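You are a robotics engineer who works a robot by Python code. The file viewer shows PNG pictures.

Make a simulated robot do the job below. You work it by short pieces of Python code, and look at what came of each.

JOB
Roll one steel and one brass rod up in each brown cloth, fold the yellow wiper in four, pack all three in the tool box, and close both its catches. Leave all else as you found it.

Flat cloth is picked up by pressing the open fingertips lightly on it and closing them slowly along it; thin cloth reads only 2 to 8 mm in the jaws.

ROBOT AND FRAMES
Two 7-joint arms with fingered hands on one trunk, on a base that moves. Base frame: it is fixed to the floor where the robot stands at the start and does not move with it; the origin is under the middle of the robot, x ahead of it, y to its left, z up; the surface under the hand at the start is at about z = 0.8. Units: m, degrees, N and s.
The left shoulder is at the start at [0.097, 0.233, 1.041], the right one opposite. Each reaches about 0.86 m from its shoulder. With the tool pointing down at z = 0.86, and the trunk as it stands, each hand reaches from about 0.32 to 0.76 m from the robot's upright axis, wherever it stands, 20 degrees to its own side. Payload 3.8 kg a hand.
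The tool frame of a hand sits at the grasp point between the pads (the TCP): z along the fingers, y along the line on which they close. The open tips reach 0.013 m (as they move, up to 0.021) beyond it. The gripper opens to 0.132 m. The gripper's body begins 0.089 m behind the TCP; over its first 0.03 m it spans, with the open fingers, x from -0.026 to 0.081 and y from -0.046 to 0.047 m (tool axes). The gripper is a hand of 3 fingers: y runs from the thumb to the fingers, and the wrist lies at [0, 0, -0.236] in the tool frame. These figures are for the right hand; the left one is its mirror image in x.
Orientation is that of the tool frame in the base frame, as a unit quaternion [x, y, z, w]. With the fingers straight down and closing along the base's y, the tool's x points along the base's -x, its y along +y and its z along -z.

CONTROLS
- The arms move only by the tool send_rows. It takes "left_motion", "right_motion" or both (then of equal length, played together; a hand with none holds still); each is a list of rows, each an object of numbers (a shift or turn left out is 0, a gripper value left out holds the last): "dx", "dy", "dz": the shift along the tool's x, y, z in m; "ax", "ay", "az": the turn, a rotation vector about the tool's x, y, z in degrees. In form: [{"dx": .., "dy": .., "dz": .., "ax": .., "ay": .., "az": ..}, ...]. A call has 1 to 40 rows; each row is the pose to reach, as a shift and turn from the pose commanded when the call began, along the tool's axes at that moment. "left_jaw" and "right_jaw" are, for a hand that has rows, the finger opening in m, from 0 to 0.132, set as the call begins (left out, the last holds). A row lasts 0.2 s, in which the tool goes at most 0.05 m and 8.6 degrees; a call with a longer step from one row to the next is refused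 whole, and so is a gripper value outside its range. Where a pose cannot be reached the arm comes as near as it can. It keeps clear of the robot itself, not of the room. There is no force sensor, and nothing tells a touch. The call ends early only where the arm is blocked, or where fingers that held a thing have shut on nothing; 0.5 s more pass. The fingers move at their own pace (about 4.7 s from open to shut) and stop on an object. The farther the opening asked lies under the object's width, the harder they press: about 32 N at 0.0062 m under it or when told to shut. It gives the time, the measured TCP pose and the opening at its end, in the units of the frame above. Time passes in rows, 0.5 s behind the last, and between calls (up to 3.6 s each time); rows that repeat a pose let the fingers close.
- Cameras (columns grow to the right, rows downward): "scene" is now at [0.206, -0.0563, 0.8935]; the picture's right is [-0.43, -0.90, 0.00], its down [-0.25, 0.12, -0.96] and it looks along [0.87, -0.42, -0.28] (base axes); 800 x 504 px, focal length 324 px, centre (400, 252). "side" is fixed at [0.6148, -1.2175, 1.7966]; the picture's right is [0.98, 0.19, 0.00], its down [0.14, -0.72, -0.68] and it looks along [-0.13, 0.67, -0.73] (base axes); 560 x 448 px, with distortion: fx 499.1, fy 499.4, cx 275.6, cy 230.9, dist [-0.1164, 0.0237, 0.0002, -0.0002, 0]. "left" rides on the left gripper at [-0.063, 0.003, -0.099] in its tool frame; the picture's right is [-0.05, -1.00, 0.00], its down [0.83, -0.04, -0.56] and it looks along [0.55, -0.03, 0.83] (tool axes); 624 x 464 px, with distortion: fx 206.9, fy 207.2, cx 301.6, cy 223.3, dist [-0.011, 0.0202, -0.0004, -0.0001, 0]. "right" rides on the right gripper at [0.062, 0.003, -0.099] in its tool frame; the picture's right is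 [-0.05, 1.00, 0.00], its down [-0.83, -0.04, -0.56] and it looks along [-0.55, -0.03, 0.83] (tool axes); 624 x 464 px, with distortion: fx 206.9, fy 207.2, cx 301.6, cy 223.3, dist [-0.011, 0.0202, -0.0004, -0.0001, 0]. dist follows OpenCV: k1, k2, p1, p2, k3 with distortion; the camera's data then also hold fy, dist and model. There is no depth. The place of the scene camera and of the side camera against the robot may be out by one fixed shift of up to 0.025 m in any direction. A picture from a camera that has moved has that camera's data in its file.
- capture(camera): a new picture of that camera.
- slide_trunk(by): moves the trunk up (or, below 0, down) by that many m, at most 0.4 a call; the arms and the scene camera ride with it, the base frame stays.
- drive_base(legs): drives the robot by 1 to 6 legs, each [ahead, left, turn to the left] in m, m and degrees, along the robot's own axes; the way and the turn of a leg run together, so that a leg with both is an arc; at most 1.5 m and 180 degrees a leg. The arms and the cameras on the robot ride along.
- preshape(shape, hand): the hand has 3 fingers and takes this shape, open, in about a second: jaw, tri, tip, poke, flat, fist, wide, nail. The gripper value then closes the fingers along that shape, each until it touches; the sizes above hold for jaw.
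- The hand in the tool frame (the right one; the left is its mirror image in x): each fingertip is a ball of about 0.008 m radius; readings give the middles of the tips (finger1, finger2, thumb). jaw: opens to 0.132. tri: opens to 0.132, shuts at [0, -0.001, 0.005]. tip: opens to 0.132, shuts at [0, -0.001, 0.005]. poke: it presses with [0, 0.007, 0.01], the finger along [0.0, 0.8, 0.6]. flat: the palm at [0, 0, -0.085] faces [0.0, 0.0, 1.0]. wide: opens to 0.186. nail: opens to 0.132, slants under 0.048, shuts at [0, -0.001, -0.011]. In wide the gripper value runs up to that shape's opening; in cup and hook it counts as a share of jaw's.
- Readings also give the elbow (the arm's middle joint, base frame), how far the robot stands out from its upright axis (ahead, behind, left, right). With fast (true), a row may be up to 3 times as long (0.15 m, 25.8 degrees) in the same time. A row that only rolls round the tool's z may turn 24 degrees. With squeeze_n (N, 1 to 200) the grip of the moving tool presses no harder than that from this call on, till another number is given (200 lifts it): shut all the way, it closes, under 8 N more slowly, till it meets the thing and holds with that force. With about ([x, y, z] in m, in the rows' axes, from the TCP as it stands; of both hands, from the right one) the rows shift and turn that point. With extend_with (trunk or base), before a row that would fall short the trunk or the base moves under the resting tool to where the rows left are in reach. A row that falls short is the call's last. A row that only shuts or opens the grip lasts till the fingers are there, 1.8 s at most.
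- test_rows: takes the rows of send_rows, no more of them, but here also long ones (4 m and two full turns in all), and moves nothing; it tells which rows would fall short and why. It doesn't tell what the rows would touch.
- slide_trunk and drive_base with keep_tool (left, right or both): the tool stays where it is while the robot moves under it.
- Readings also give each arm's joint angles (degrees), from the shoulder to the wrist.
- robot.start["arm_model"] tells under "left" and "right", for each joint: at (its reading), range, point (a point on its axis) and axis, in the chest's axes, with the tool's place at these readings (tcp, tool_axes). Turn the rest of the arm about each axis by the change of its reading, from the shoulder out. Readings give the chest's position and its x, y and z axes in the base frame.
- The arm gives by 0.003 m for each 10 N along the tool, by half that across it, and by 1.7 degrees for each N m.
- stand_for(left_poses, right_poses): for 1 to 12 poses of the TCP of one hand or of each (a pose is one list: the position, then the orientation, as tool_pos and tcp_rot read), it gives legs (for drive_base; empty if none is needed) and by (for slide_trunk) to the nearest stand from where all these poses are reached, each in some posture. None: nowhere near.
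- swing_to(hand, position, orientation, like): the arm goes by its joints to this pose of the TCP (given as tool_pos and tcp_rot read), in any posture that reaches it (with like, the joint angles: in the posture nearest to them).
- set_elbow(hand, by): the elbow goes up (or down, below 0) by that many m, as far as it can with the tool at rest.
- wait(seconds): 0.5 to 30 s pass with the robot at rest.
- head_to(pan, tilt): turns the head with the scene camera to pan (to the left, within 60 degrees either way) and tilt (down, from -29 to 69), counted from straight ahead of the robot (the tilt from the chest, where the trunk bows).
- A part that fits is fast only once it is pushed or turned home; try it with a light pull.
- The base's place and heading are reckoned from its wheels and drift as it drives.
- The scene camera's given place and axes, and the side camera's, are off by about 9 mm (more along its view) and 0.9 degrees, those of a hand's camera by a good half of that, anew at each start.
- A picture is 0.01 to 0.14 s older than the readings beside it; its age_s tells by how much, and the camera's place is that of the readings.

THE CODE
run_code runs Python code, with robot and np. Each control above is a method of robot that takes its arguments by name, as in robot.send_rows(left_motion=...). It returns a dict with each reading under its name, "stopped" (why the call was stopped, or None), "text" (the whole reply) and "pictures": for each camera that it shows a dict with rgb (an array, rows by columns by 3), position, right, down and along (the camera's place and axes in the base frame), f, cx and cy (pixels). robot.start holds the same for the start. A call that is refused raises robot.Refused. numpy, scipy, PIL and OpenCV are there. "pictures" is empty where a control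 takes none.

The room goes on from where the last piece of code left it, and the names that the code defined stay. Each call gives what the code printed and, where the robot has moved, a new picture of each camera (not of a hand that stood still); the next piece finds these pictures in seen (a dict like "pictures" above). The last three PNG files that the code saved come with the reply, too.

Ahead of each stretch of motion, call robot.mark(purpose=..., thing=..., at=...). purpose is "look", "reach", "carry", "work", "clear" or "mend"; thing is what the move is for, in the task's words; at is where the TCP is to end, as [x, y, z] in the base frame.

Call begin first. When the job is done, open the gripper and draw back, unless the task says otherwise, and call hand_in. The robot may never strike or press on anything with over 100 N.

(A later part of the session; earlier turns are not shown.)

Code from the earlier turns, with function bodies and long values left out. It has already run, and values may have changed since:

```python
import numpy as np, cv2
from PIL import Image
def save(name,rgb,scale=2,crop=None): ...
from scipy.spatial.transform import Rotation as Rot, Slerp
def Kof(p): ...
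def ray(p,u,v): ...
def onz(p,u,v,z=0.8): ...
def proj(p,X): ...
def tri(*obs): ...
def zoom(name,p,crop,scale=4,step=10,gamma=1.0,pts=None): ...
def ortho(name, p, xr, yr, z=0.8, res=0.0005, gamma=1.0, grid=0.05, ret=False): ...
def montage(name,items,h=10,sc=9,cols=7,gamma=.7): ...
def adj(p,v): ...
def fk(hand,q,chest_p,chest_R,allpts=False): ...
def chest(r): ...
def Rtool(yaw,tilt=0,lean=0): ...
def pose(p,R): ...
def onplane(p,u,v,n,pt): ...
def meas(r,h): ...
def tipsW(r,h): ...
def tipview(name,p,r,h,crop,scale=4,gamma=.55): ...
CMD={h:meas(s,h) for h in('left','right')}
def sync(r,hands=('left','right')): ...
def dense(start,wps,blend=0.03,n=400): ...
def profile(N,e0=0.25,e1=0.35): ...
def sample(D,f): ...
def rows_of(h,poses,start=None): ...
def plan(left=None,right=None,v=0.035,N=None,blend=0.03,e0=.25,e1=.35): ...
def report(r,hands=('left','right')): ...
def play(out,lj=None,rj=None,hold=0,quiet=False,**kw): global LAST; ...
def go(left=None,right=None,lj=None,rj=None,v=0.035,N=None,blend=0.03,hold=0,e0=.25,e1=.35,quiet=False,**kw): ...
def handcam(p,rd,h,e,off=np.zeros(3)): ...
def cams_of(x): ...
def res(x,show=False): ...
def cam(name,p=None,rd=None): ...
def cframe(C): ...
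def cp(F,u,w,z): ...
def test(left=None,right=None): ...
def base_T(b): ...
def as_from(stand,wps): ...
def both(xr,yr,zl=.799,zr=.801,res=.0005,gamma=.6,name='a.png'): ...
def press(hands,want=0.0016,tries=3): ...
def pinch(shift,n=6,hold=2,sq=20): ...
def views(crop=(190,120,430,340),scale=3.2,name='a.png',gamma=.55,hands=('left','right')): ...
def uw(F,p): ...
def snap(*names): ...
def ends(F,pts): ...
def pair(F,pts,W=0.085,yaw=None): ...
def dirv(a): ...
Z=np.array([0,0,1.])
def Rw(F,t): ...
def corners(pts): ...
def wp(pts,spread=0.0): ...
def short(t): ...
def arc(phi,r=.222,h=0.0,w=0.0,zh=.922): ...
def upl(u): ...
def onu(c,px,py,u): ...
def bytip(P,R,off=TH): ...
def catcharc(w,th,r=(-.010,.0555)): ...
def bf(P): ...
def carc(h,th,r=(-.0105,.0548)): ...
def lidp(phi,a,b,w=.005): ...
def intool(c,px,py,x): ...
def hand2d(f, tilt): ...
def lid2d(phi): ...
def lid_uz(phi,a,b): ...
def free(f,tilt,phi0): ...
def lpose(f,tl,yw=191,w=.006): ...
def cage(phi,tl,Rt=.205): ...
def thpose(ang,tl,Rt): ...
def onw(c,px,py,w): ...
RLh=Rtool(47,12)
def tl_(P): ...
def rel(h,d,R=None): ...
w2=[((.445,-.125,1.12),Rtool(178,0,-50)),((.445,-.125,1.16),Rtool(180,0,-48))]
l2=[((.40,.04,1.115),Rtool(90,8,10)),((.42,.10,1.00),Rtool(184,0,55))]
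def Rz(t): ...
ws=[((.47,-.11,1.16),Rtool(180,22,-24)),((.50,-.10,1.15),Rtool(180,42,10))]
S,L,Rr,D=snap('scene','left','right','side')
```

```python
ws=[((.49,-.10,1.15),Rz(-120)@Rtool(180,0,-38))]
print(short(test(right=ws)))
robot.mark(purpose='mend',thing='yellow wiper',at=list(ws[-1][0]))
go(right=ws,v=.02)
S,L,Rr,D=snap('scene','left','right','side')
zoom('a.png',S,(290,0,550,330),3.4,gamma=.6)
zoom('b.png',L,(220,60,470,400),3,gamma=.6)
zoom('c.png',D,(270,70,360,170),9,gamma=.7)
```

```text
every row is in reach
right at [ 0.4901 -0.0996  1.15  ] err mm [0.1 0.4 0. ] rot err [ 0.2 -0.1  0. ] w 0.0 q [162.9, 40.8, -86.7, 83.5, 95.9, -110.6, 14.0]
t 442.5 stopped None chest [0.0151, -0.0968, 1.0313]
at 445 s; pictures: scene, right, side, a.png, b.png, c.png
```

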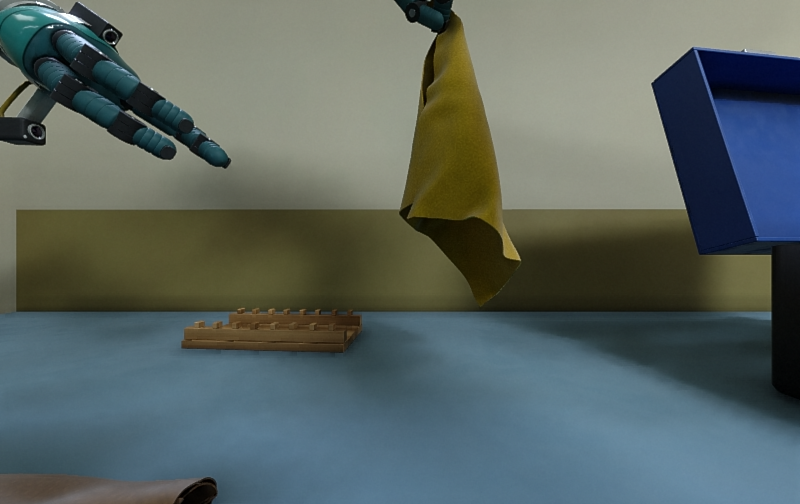

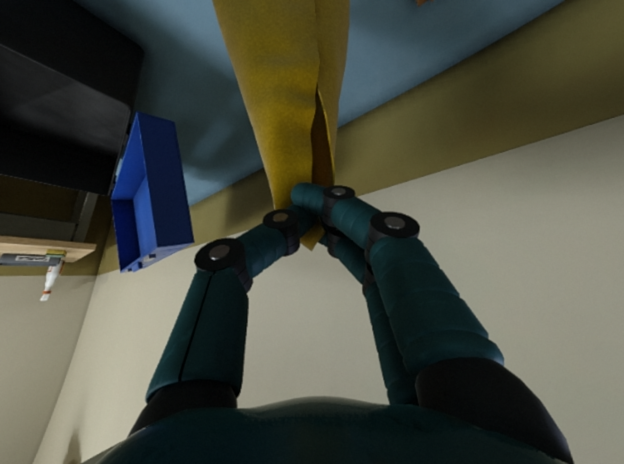

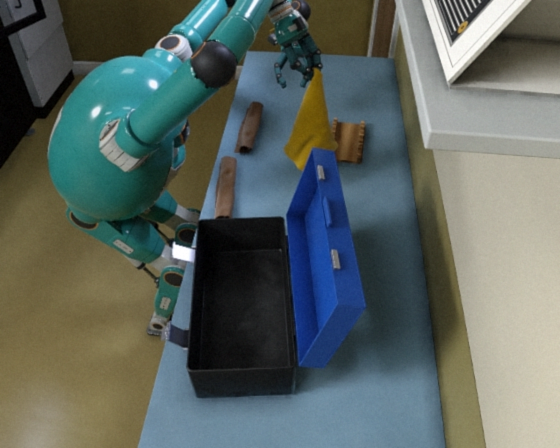

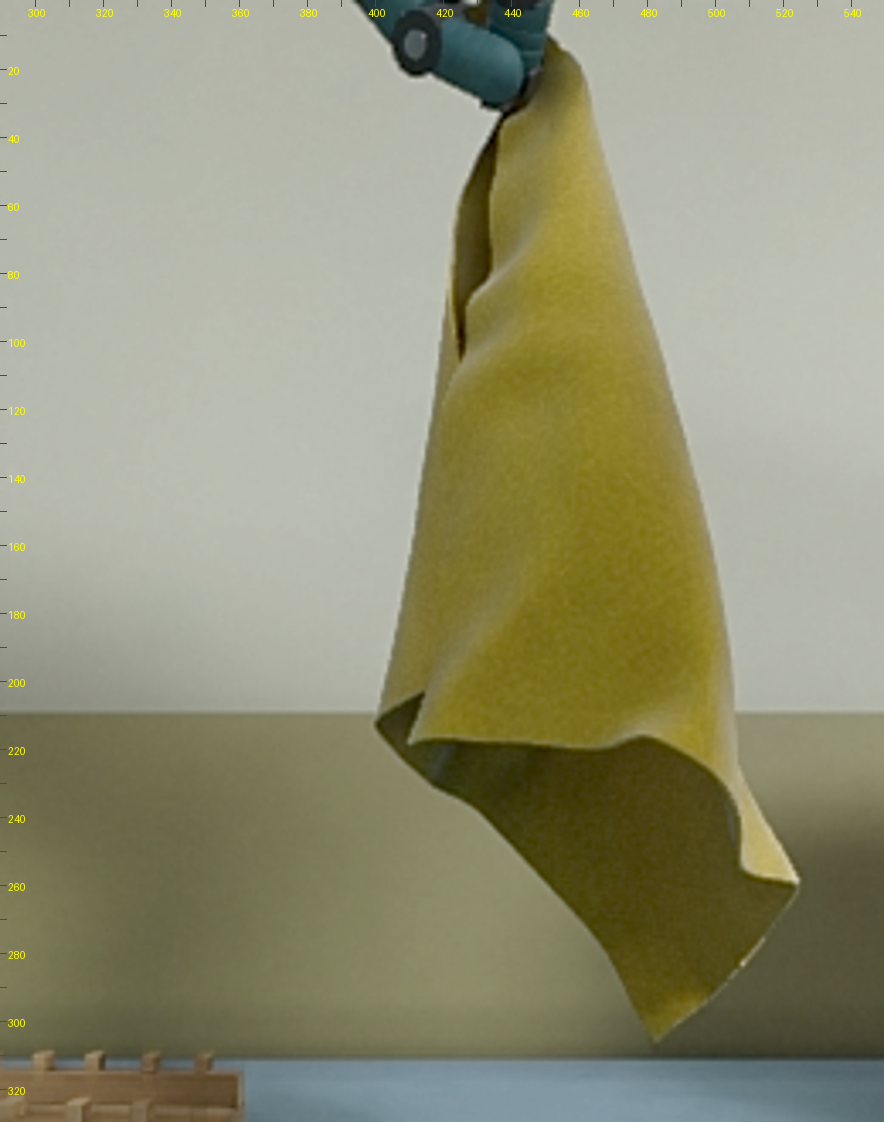

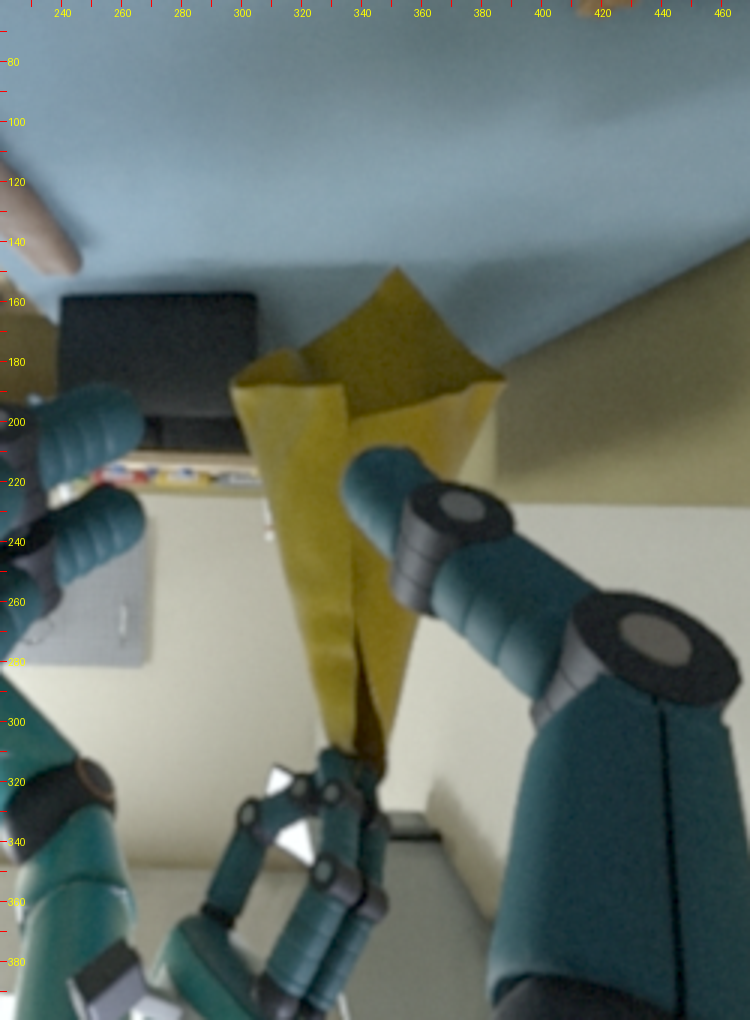

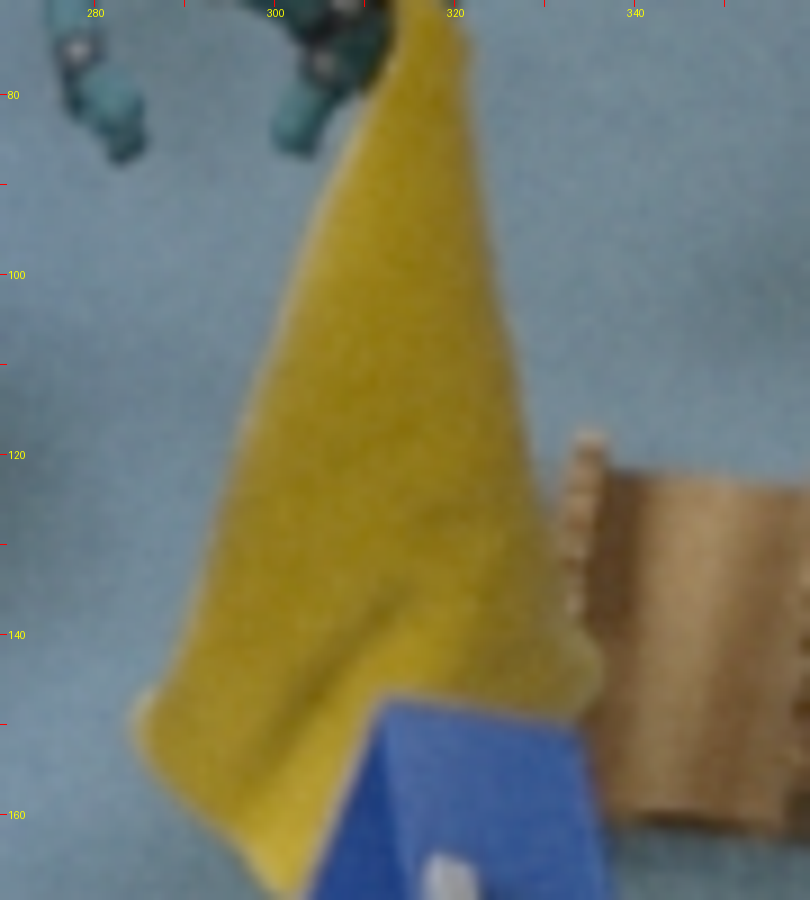

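```python
S,L,Rr,SD=snap('scene','left','right','side')
Image.fromarray(np.asarray(S['rgb']).astype(np.uint8)).save('a.png')
zoom('b.png',L,(150,20,500,400),2.5,gamma=.7)
zoom('c.png',SD,(0,0,560,448),2,step=20,gamma=.8)
print(tri((S,410,218),(L,333,188)), tri((S,414,203),(L,335,198)))
```

```text
(array([ 0.4817, -0.0682,  0.9476]), [0.0034, 0.0034]) (array([ 0.4858, -0.0719,  0.962 ]), [0.0041, 0.0041])
at 446 s; pictures: a.png, b.png, c.png
```

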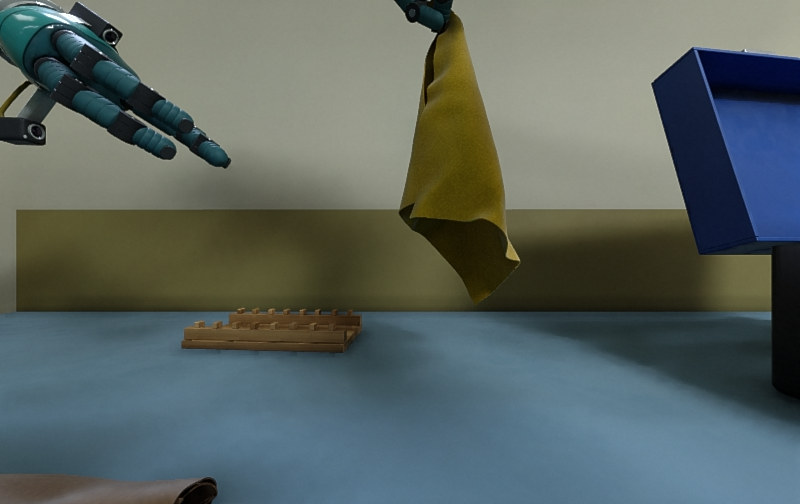

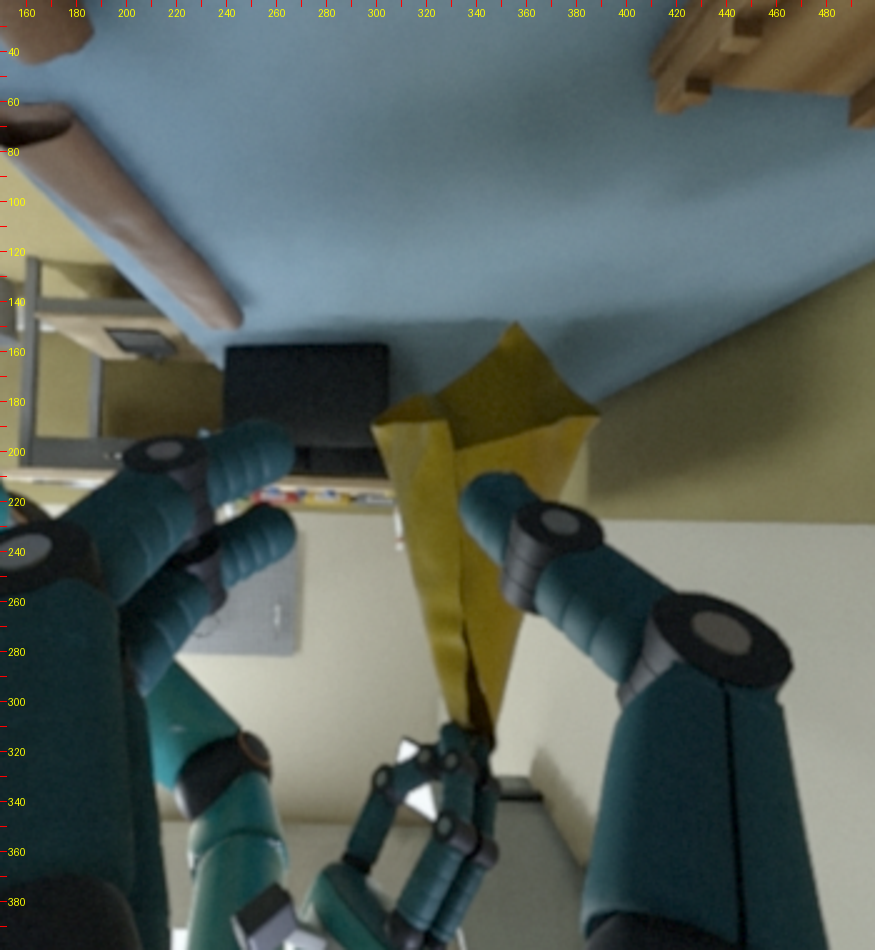

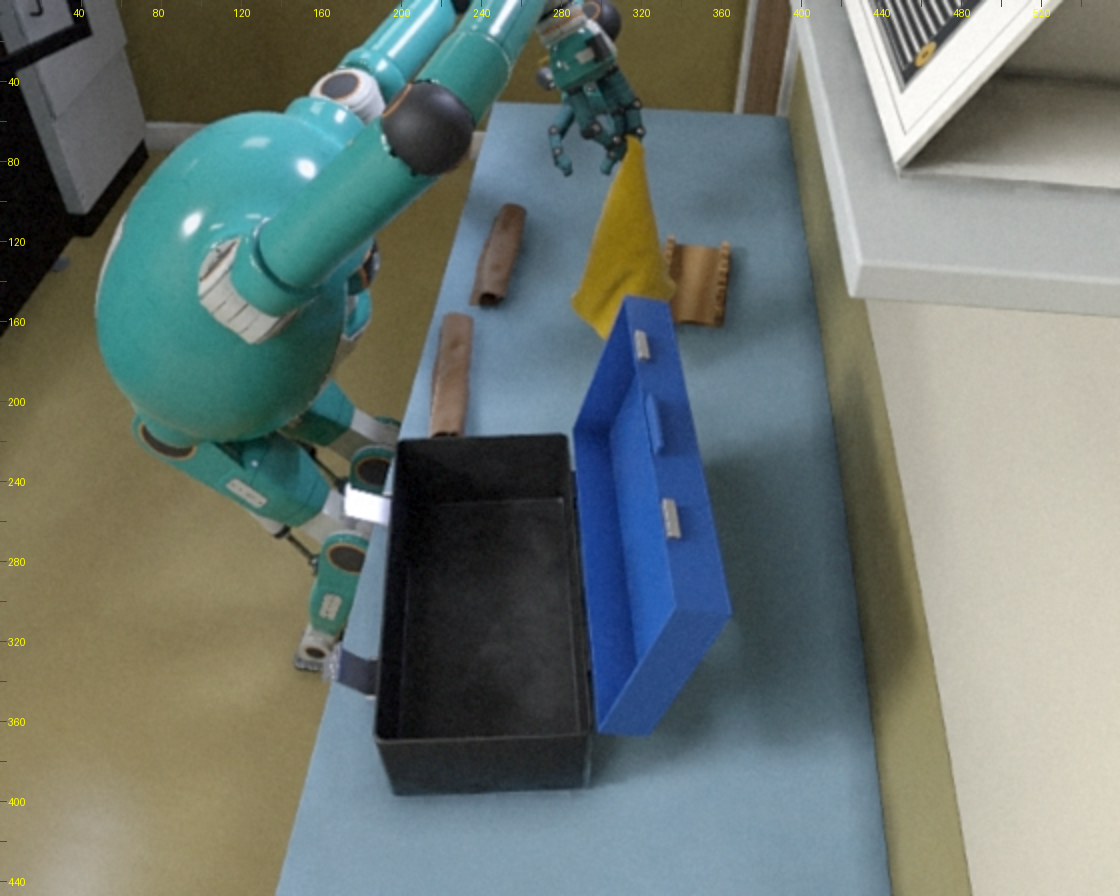

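```python
zoom('a.png',S,(380,0,540,320),4,gamma=.7)
zoom('b.png',L,(285,140,400,330),6,gamma=.6)
Image.fromarray(np.asarray(Rr['rgb']).astype(np.uint8)).resize((1248,928)).save('c.png')
```

```text
at 446 s; pictures: a.png, b.png, c.png
```

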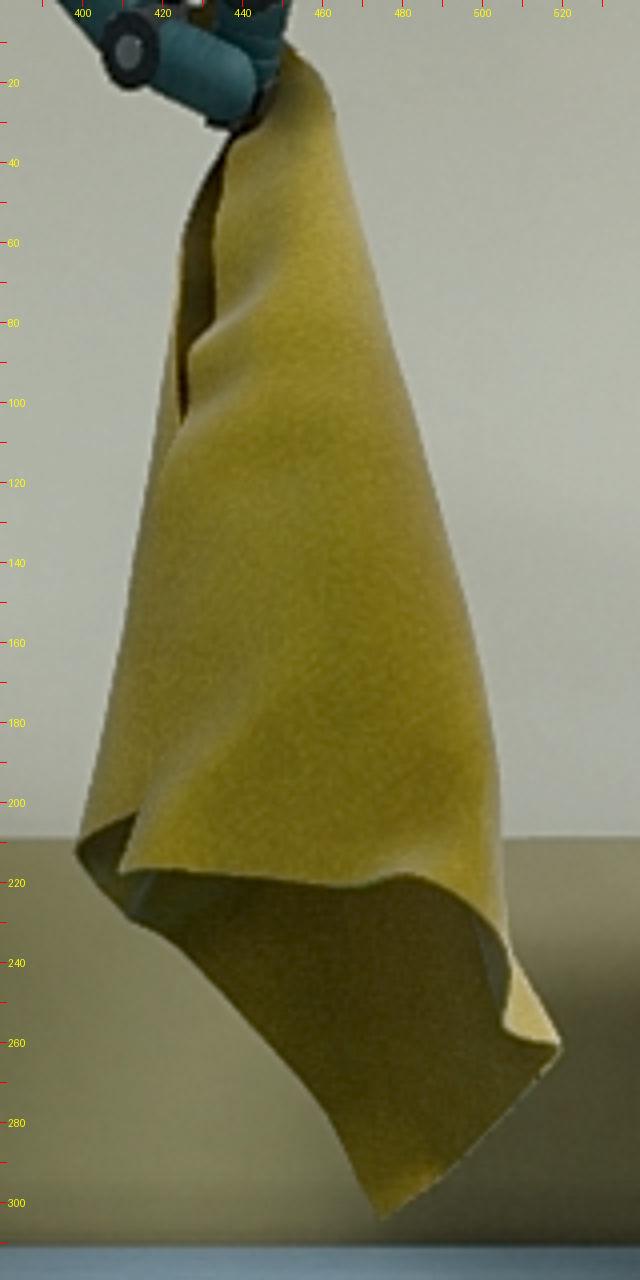

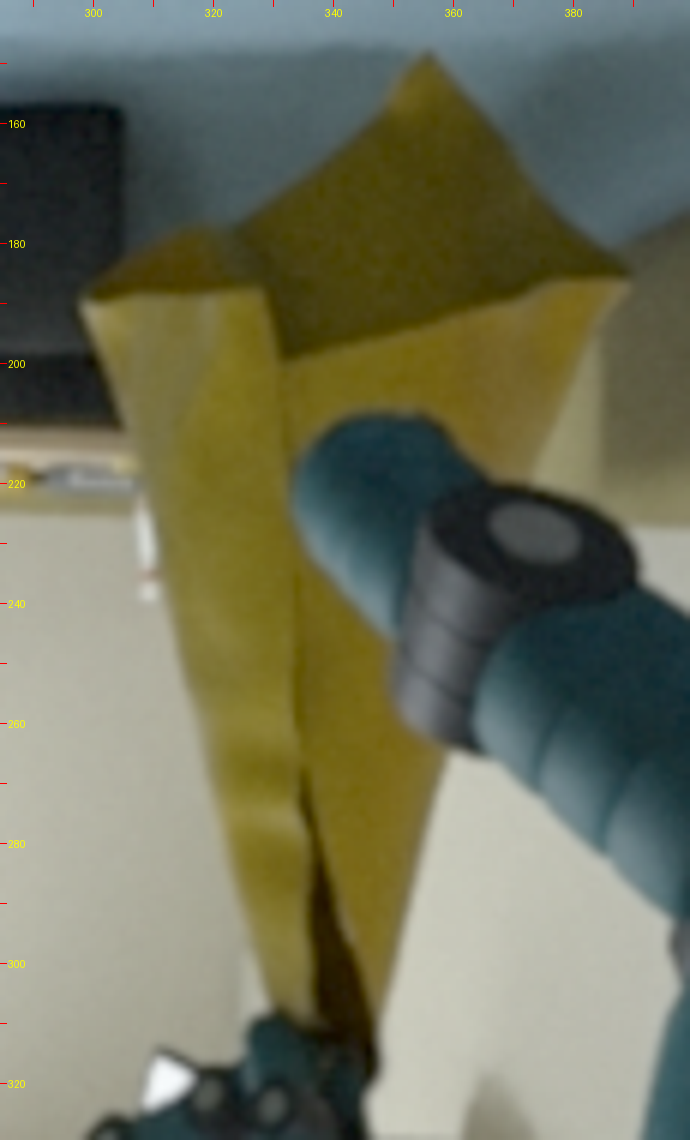

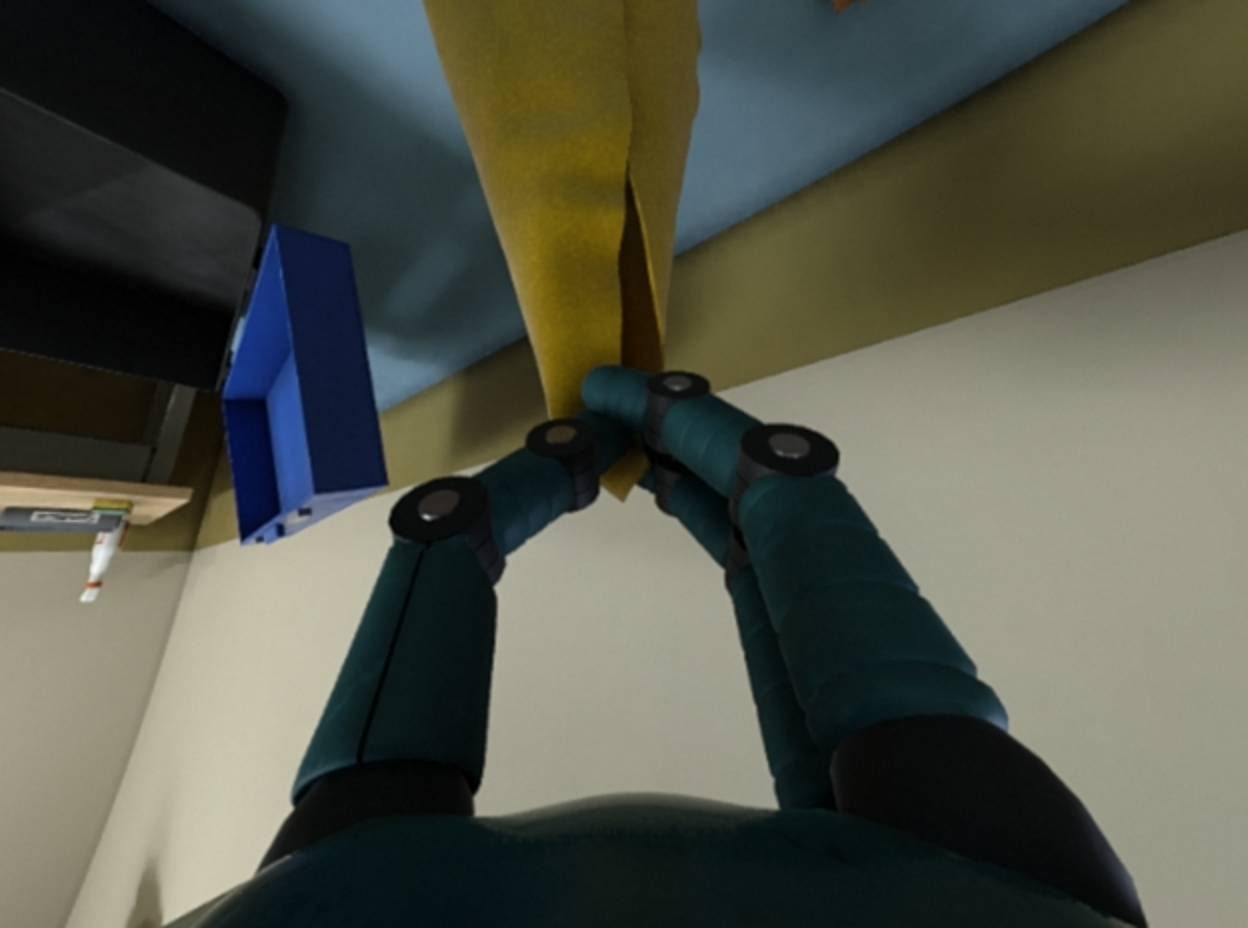

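```python
print('I1',tri((S,409.5,217.5),(L,328.5,187.5)))
print('bottom',tri((S,475,304),(L,356,148)))
# epipolar matching of the hems
def best(Sp,Lpts):
    out=[]
    for q in Lpts:
        X,e=tri((S,*Sp),(L,*q));out.append((e[0],q,X))
    return out
Sh=[(409.5,217.5),(420,217),(435,218),(450,220),(465,221),(480,218),(492,222),(503,232)]
Lh=[(u,187.5+(328.5-u)/30*1.5) for u in np.arange(298,329,1.)]
for s in Sh:
    o=best(s,Lh);o.sort(key=lambda t:t[0]);print(s,o[0][0],o[0][1],o[0][2])
print()
Sh=[(413,203),(406,206),(398,212),(404,220),(412,229),(425,237)]
Lh=[(u,199-(u-332)/57*14) for u in np.arange(332,390,1.)]
for s in Sh:
    o=best(s,Lh);o.sort(key=lambda t:t[0]);print(s,o[0][0],o[0][1],o[0][2])
print(S['position'],L['position'])
```

```text
I1 (array([ 0.475 , -0.068 ,  0.9473]), [0.0035, 0.0035])
bottom (array([ 0.5407, -0.1394,  0.8564]), [0.0018, 0.0018])
(409.5, 217.5) 0.0 (np.float64(303.0), np.float64(188.775)) [ 0.4389 -0.0705  0.9471]
(420, 217) 0.0003 (np.float64(298.0), np.float64(189.025)) [ 0.4324 -0.0794  0.9465]
(435, 218) 0.001 (np.float64(298.0), np.float64(189.025)) [ 0.4332 -0.0916  0.945 ]
(450, 220) 0.0013 (np.float64(298.0), np.float64(189.025)) [ 0.4342 -0.1037  0.943 ]
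(465, 221) 0.002 (np.float64(298.0), np.float64(189.025)) [ 0.435  -0.1158  0.9415]
(480, 218) 0.0043 (np.float64(298.0), np.float64(189.025)) [ 0.4356 -0.1275  0.9416]
(492, 222) 0.0035 (np.float64(298.0), np.float64(189.025)) [ 0.4365 -0.1374  0.9391]
(503, 232) 0.0004 (np.float64(298.0), np.float64(189.025)) [ 0.4377 -0.1472  0.934 ]

(413, 203) 0.0029 (np.float64(332.0), np.float64(199.0)) [ 0.4814 -0.0713  0.9625]
(406, 206) 0.0009 (np.float64(332.0), np.float64(199.0)) [ 0.4802 -0.0649  0.9615]
(398, 212) 0.0001 (np.float64(341.0), np.float64(196.78947368421052)) [ 0.4909 -0.0564  0.958 ]
(404, 220) 0.0001 (np.float64(354.0), np.float64(193.59649122807016)) [ 0.5112 -0.061   0.9518]
(412, 229) 0.0001 (np.float64(369.0), np.float64(189.91228070175438)) [ 0.5365 -0.0685  0.9438]
(425, 237) 0.0 (np.float64(381.0), np.float64(186.96491228070175)) [ 0.5622 -0.0832  0.9355]
[ 0.1661 -0.0843  0.9198] [0.4085 0.2237 1.0023]
at 446 s; pictures: none, as the robot has not moved
```

```python
for rot,zz in((-60,1.19),(-45,1.19),(-45,1.17),(-30,1.19)):
    print(rot,zz,short(test(right=[((.49,-.10,zz),Rz(rot)@Rtool(180,0,-38))])))
for yaw,lean in((184,90),(195,90),(205,90),(205,100),(215,90),(195,80)):
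    R=Rtool(yaw,0,lean)
    print(yaw,lean,np.round(R[:,2],2),short(test(left=[(np.array([.455,-.10,.965])-.08*R[:,2],R),((.455,-.10,.965),R)])))
```

```text
-60 1.19 every row is in reach
-45 1.19 every row is in reach
-45 1.17 every row is in reach
-30 1.19 every row is in reach
184 90 [ 0.07 -1.   -0.  ] every row is in reach
195 90 [ 0.26 -0.97 -0.  ] every row is in reach
205 90 [ 0.42 -0.91 -0.  ] every row is in reach
205 100 [ 0.42 -0.89  0.17] every row is in reach
215 90 [ 0.57 -0.82 -0.  ] every row is in reach
195 80 [ 0.25 -0.95 -0.17] every row is in reach
at 446 s; pictures: scene, side
```

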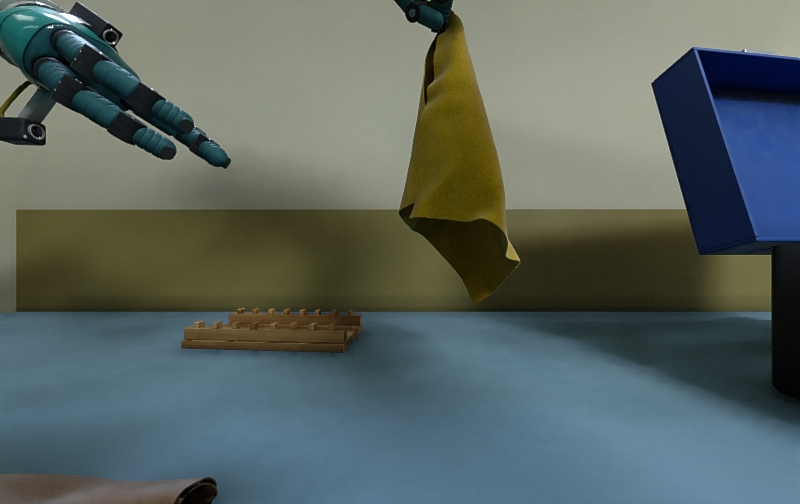

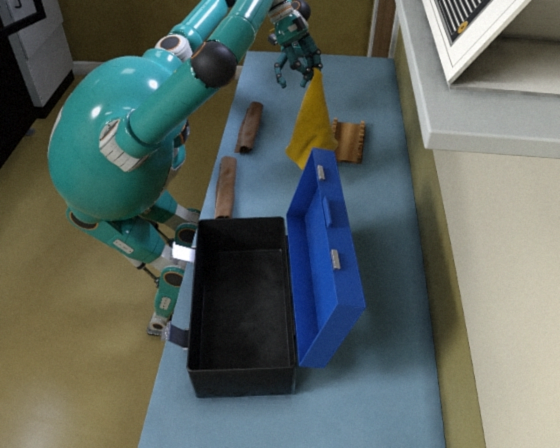

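```python
robot.mark(purpose='mend',thing='yellow wiper',at=[0.448,-0.01,0.96])
RLg=Rtool(184,0,88)
r=go(left=[((.448,-.01,.96),RLg)],right=[((.49,-.10,1.18),Rz(-65)@Rtool(180,0,-38))],lj=.03,v=.02)
r=robot.wait(seconds=1.0);LAST=r
S,L=snap('scene','left')
zoom('a.png',S,(280,0,560,320),3.5,gamma=.7)
zoom('b.png',L,(200,100,420,330),4.5,gamma=.6)
```

```text
left at [ 0.4477 -0.0107  0.9599] err mm [-0.3 -0.7 -0.1] rot err [ 0.  -0.1  0.1] w 0.03 q [100.0, 82.8, -78.7, 110.7, 14.5, 40.4, -21.4]
right at [ 0.4897 -0.1004  1.1803] err mm [-0.3 -0.4  0.3] rot err [ 0.1 -0.1 -0.1] w 0.0 q [153.4, 60.3, -68.0, 97.2, 97.0, -92.0, -35.3]
t 448.1 stopped None chest [0.016, -0.0968, 1.028]
at 449 s; pictures: scene, right, left, side, a.png, b.png
```

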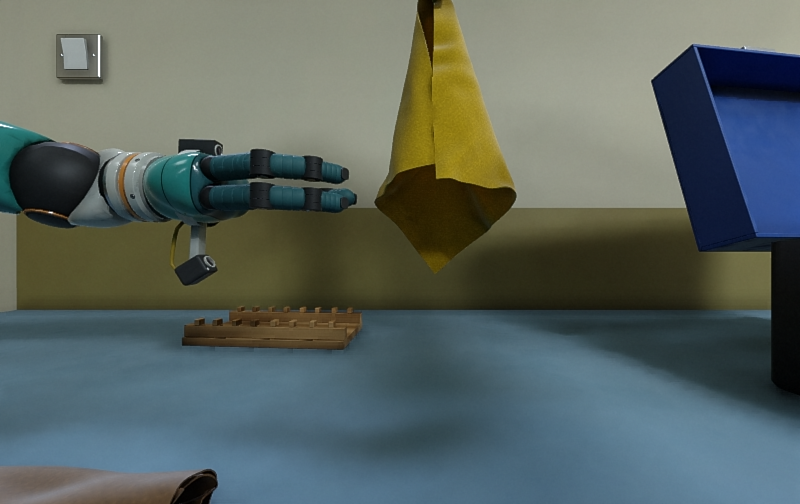

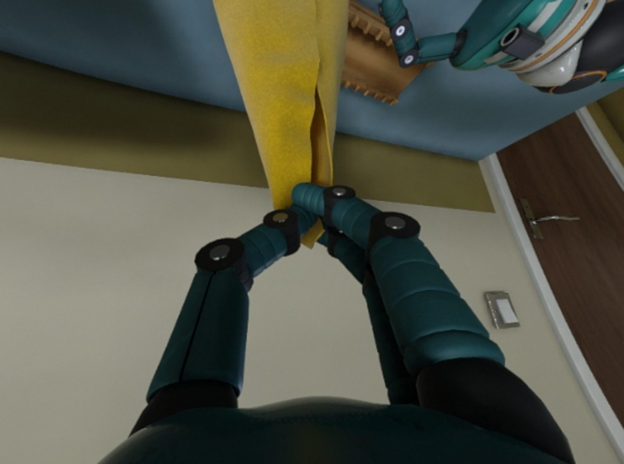

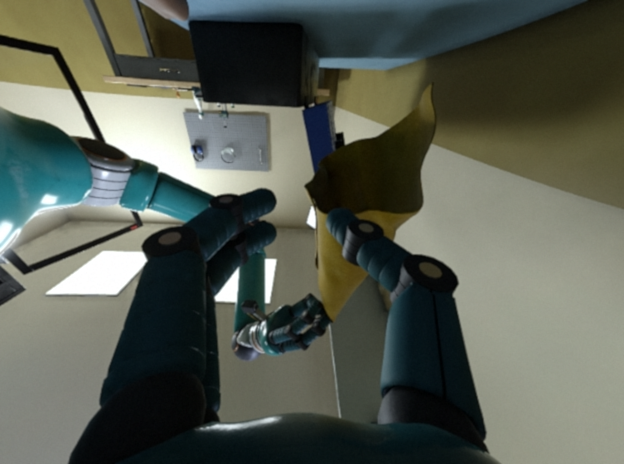

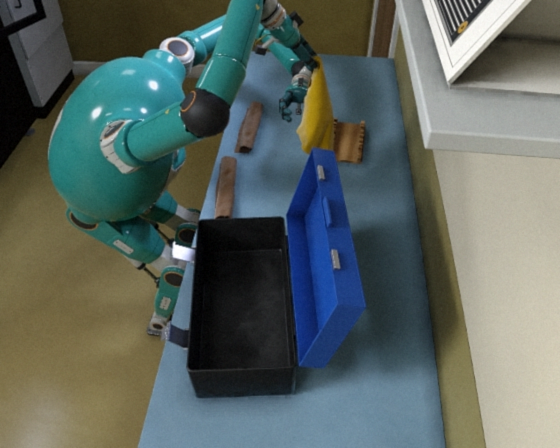

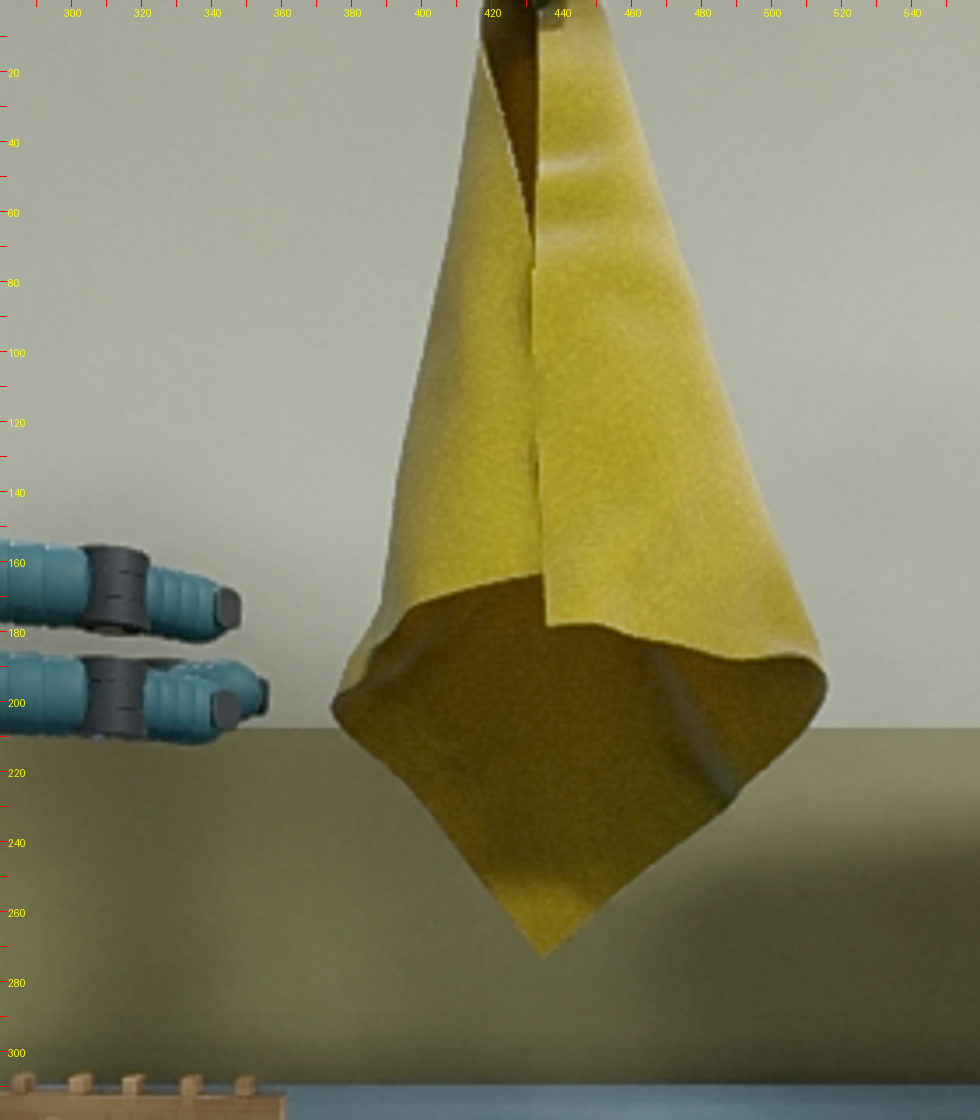

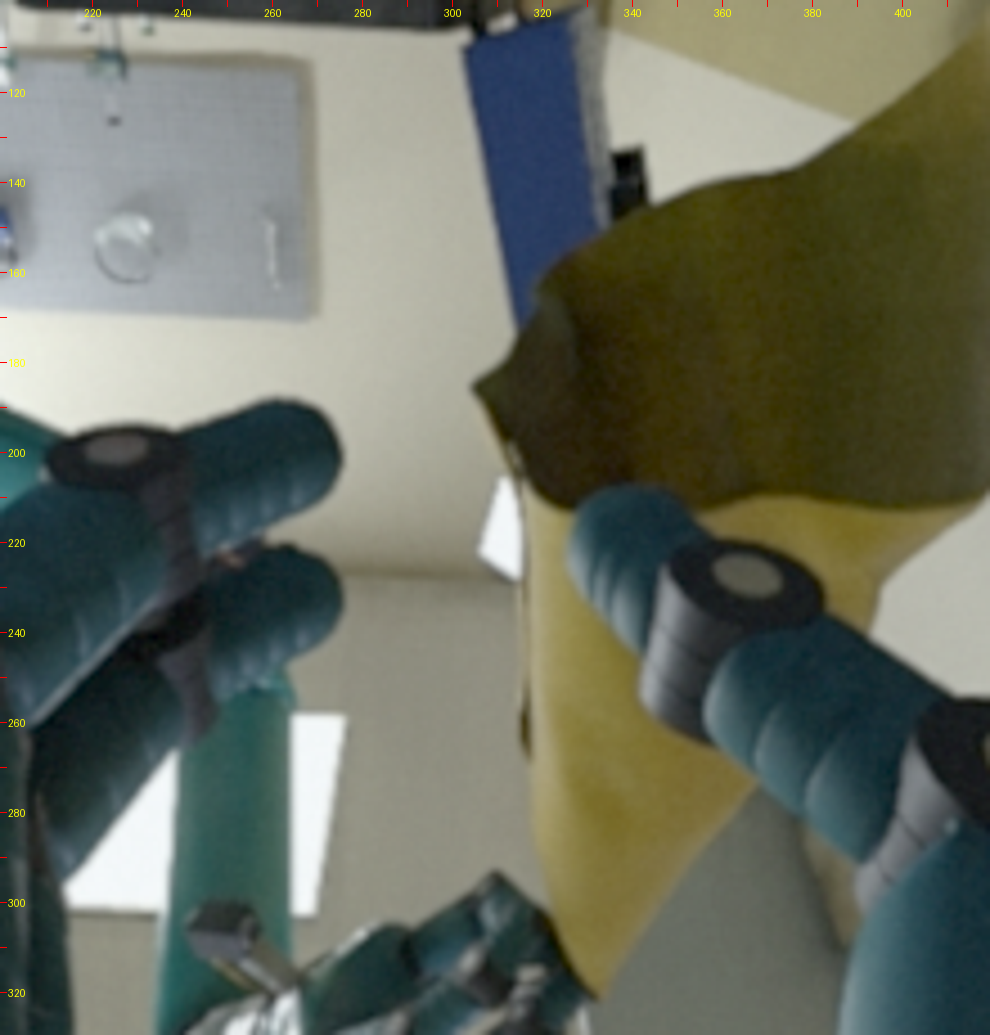

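```python
for q in((305,185),(311,198),(313,203),(316,208)):
    print(q,tri((S,435.5,178.5),(L,*q)))
print('bottom',tri((S,434.5,273),(L,431,84)))
for s in((434,164),(420,166),(400,172),(388,183),(375,201)):
    o=best(s,[(313,200),(315,205),(318,209),(323,212),(330,212),(345,212),(360,212),(375,210),(390,211),(405,212),(420,208)]);o.sort(key=lambda t:t[0]);print(s,o[0])
print(tipsW(LAST,'left'))
print(proj(S,tipsW(LAST,'left')),proj(L,tipsW(LAST,'left')))
zoom('b.png',L,(290,160,350,280),9,gamma=.5)
tipview('a.png',S,LAST,'left',(280,130,460,240),6)
```

```text
(305, 185) (array([ 0.4588, -0.0948,  0.975 ]), [0.0058, 0.0058])
(311, 198) (array([ 0.4663, -0.0932,  0.9821]), [0.0001, 0.0001])
(313, 203) (array([ 0.4688, -0.0923,  0.9848]), [0.0021, 0.0021])
(316, 208) (array([ 0.4724, -0.0915,  0.9876]), [0.0043, 0.0043])
bottom (array([ 0.5556, -0.0945,  0.8859]), [0.003, 0.003])
(434, 164) (0.0008, (323, 212), array([ 0.4799, -0.0924,  0.9985]))
(420, 166) (0.003, (323, 212), array([ 0.4768, -0.08  ,  0.994 ]))
(400, 172) (0.0047, (323, 212), array([ 0.4724, -0.0619,  0.986 ]))
(388, 183) (0.0027, (323, 212), array([ 0.47  , -0.0499,  0.9772]))
(375, 201) (0.0001, (315, 205), array([ 0.4611, -0.0376,  0.9616]))
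[[ 0.4252 -0.0171  0.9469]
 [ 0.4263 -0.0171  0.9712]
 [ 0.4722 -0.013   0.96  ]]
[[343.1266 212.6561]
 [343.3965 183.0228]
 [351.3485 204.6567]] [[261.2484 198.1291]
 [265.0282 232.3001]
 [338.0693 220.7243]]
at 449 s; pictures: b.png, a.png
```

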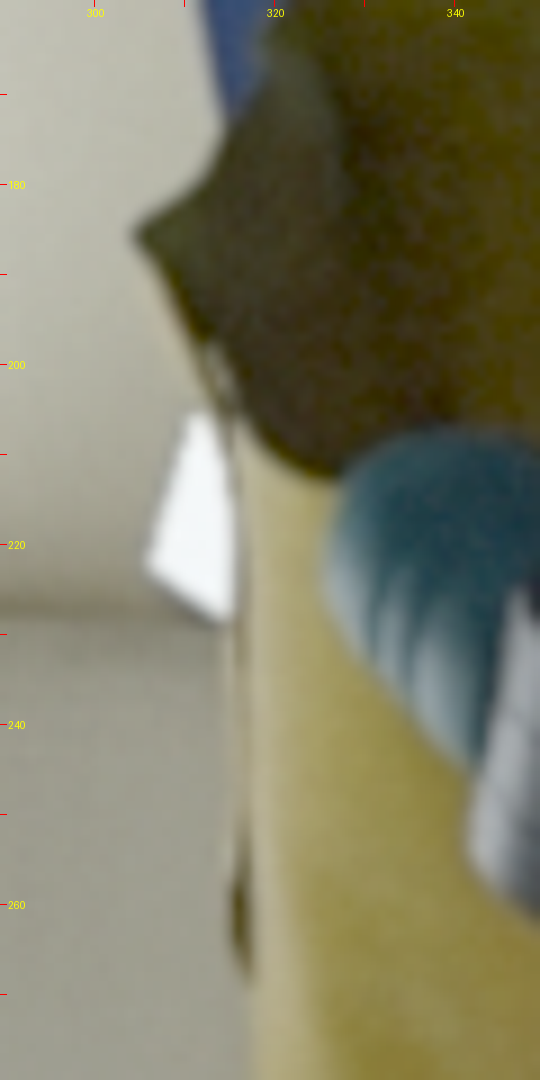

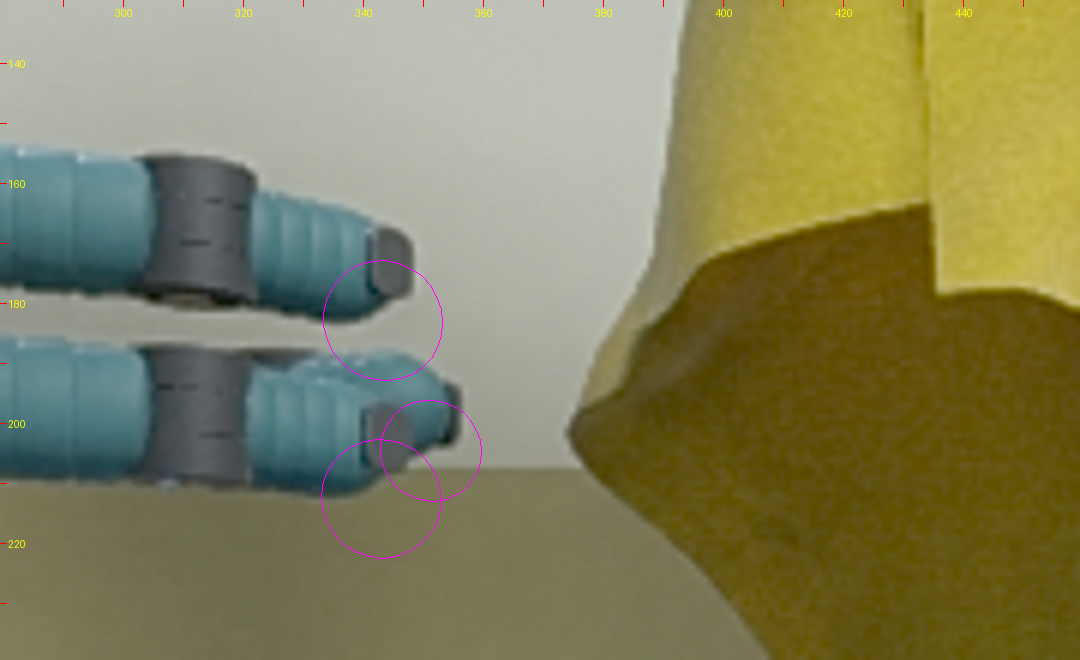

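```python
I1,e=tri((S,441.5,187),(L,305,185));print(I1,e)
zt=np.array([np.cos(np.radians(-68)),np.sin(np.radians(-68)),0.02]);zt/=np.linalg.norm(zt)
yh=np.array([np.cos(np.radians(202)),np.sin(np.radians(202)),0]);yt=yh*np.cos(np.radians(22))+Z*np.sin(np.radians(22))
yt-=zt*(yt@zt);yt/=np.linalg.norm(yt);xt=np.cross(yt,zt);RG=np.stack([xt,yt,zt],1);print(RG)
G=I1+np.array([.002,-.008,.003])
w=[(G-.045*zt-.024*xt,RG),(G-.004*zt-.020*xt,RG),(G,RG)]
print(short(test(left=w)))
robot.mark(purpose='mend',thing='yellow wiper',at=list(map(float,G)))
r=go(left=w,v=.012,blend=.012)
S,L=snap('scene','left')
tipview('a.png',S,LAST,'left',(360,110,520,250),6,gamma=.7)
zoom('b.png',L,(220,140,400,300),5,gamma=.55)
```

```text
[ 0.4599 -0.0988  0.9719] [0.0013, 0.0013]
[[ 0.3403 -0.8625  0.3745]
 [ 0.1575 -0.3404 -0.927 ]
 [ 0.927   0.3745  0.02  ]]
every row is in reach
left at [ 0.4617 -0.1067  0.9751] err mm [-0.2  0.1  0.2] rot err [-0.1  0.2  0.2] w 0.03 q [82.0, 66.1, -52.3, 125.2, 42.3, -4.6, -32.2]
t 454.3 stopped None chest [0.016, -0.0968, 1.028]
at 454 s; pictures: scene, left, side, a.png, b.png
```

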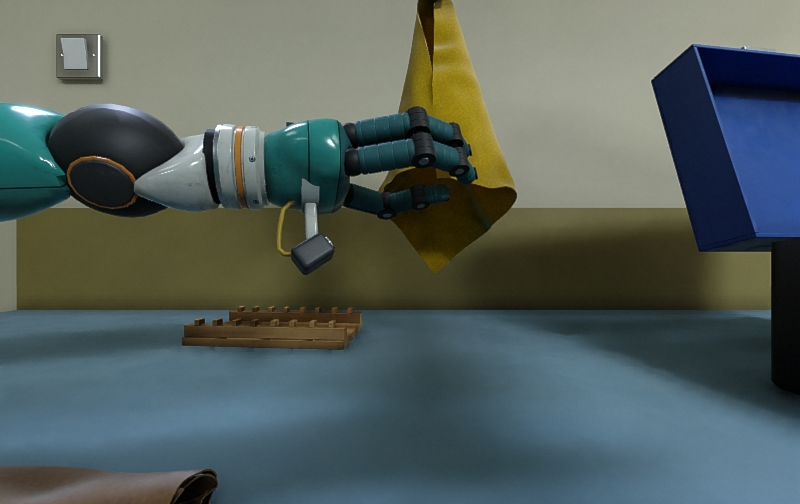

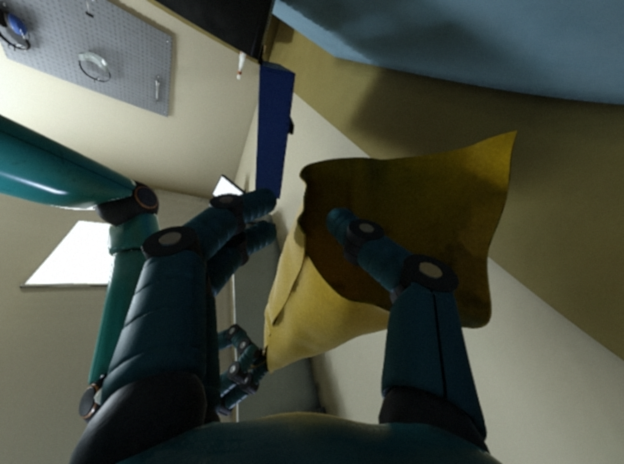

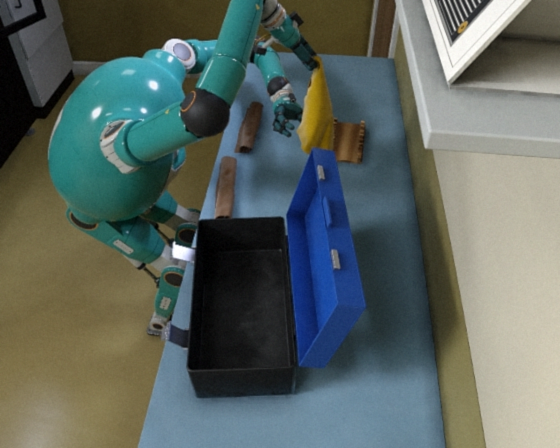

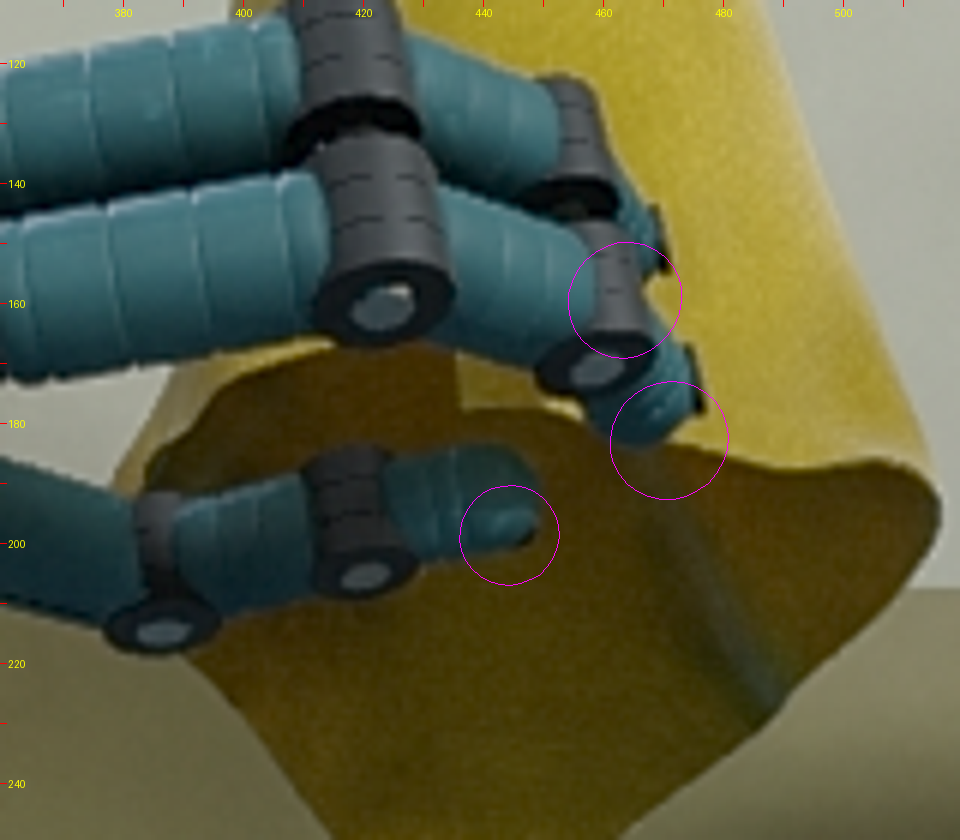

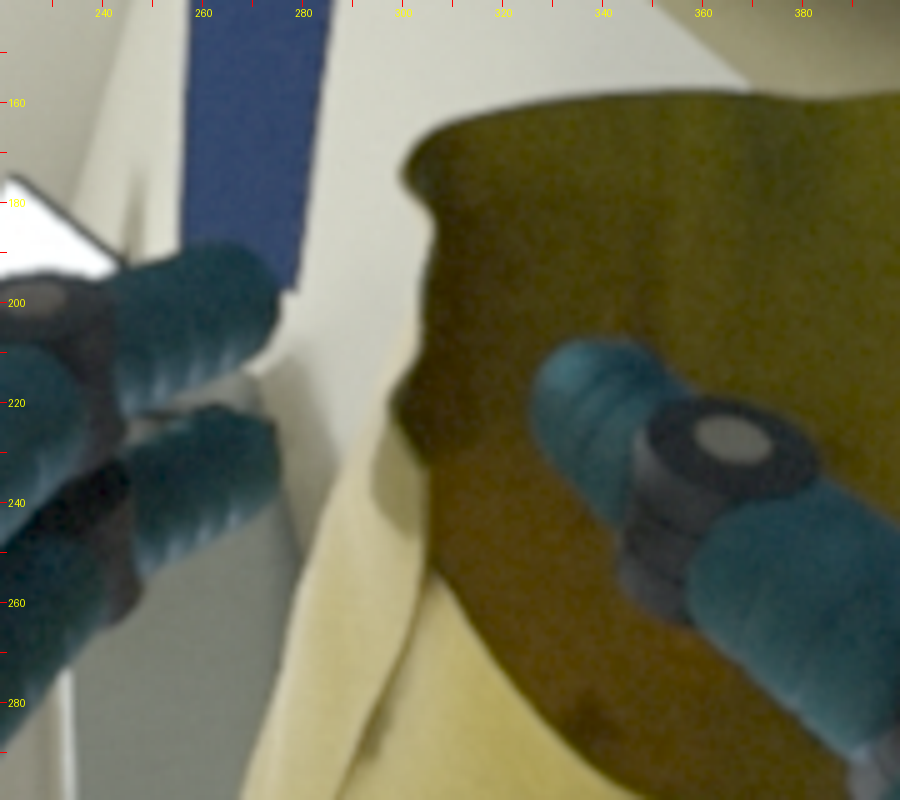

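```python
p,R=meas(LAST,'left')
for s,q in(((441,185),(305.5,234)),((441,185),(305.5,245)),((441,185),(298,220)),((440,172),(306,252)),((455,185),(298,220))):
    X,e=tri((S,*s),(L,*q));print(s,q,X,e,'tool',np.round((X-p)@R,4))
print(proj(L,np.array([I1,p])))
```

```text
(441, 185) (305.5, 234) [ 0.4631 -0.098   0.9757] [0.0001, 0.0001] tool [ 0.0024 -0.004  -0.0075]
(441, 185) (305.5, 245) [ 0.4644 -0.0961  0.9783] [0.0032, 0.0032] tool [ 0.0056 -0.0048 -0.0088]
(441, 185) (298, 220) [ 0.4553 -0.0993  0.9713] [0.0031, 0.0031] tool [-0.0045  0.0015 -0.0094]
(440, 172) (306, 252) [ 0.4704 -0.0972  0.9895] [0.0004, 0.0004] tool [ 0.0178 -0.0053 -0.0052]
(455, 185) (298, 220) [ 0.4629 -0.1105  0.9755] [0.0003, 0.0003] tool [0.0002 0.0005 0.0039]
[[303.2568 227.6005]
 [298.8354 222.8843]]
at 454 s; pictures: none, as the robot has not moved
```

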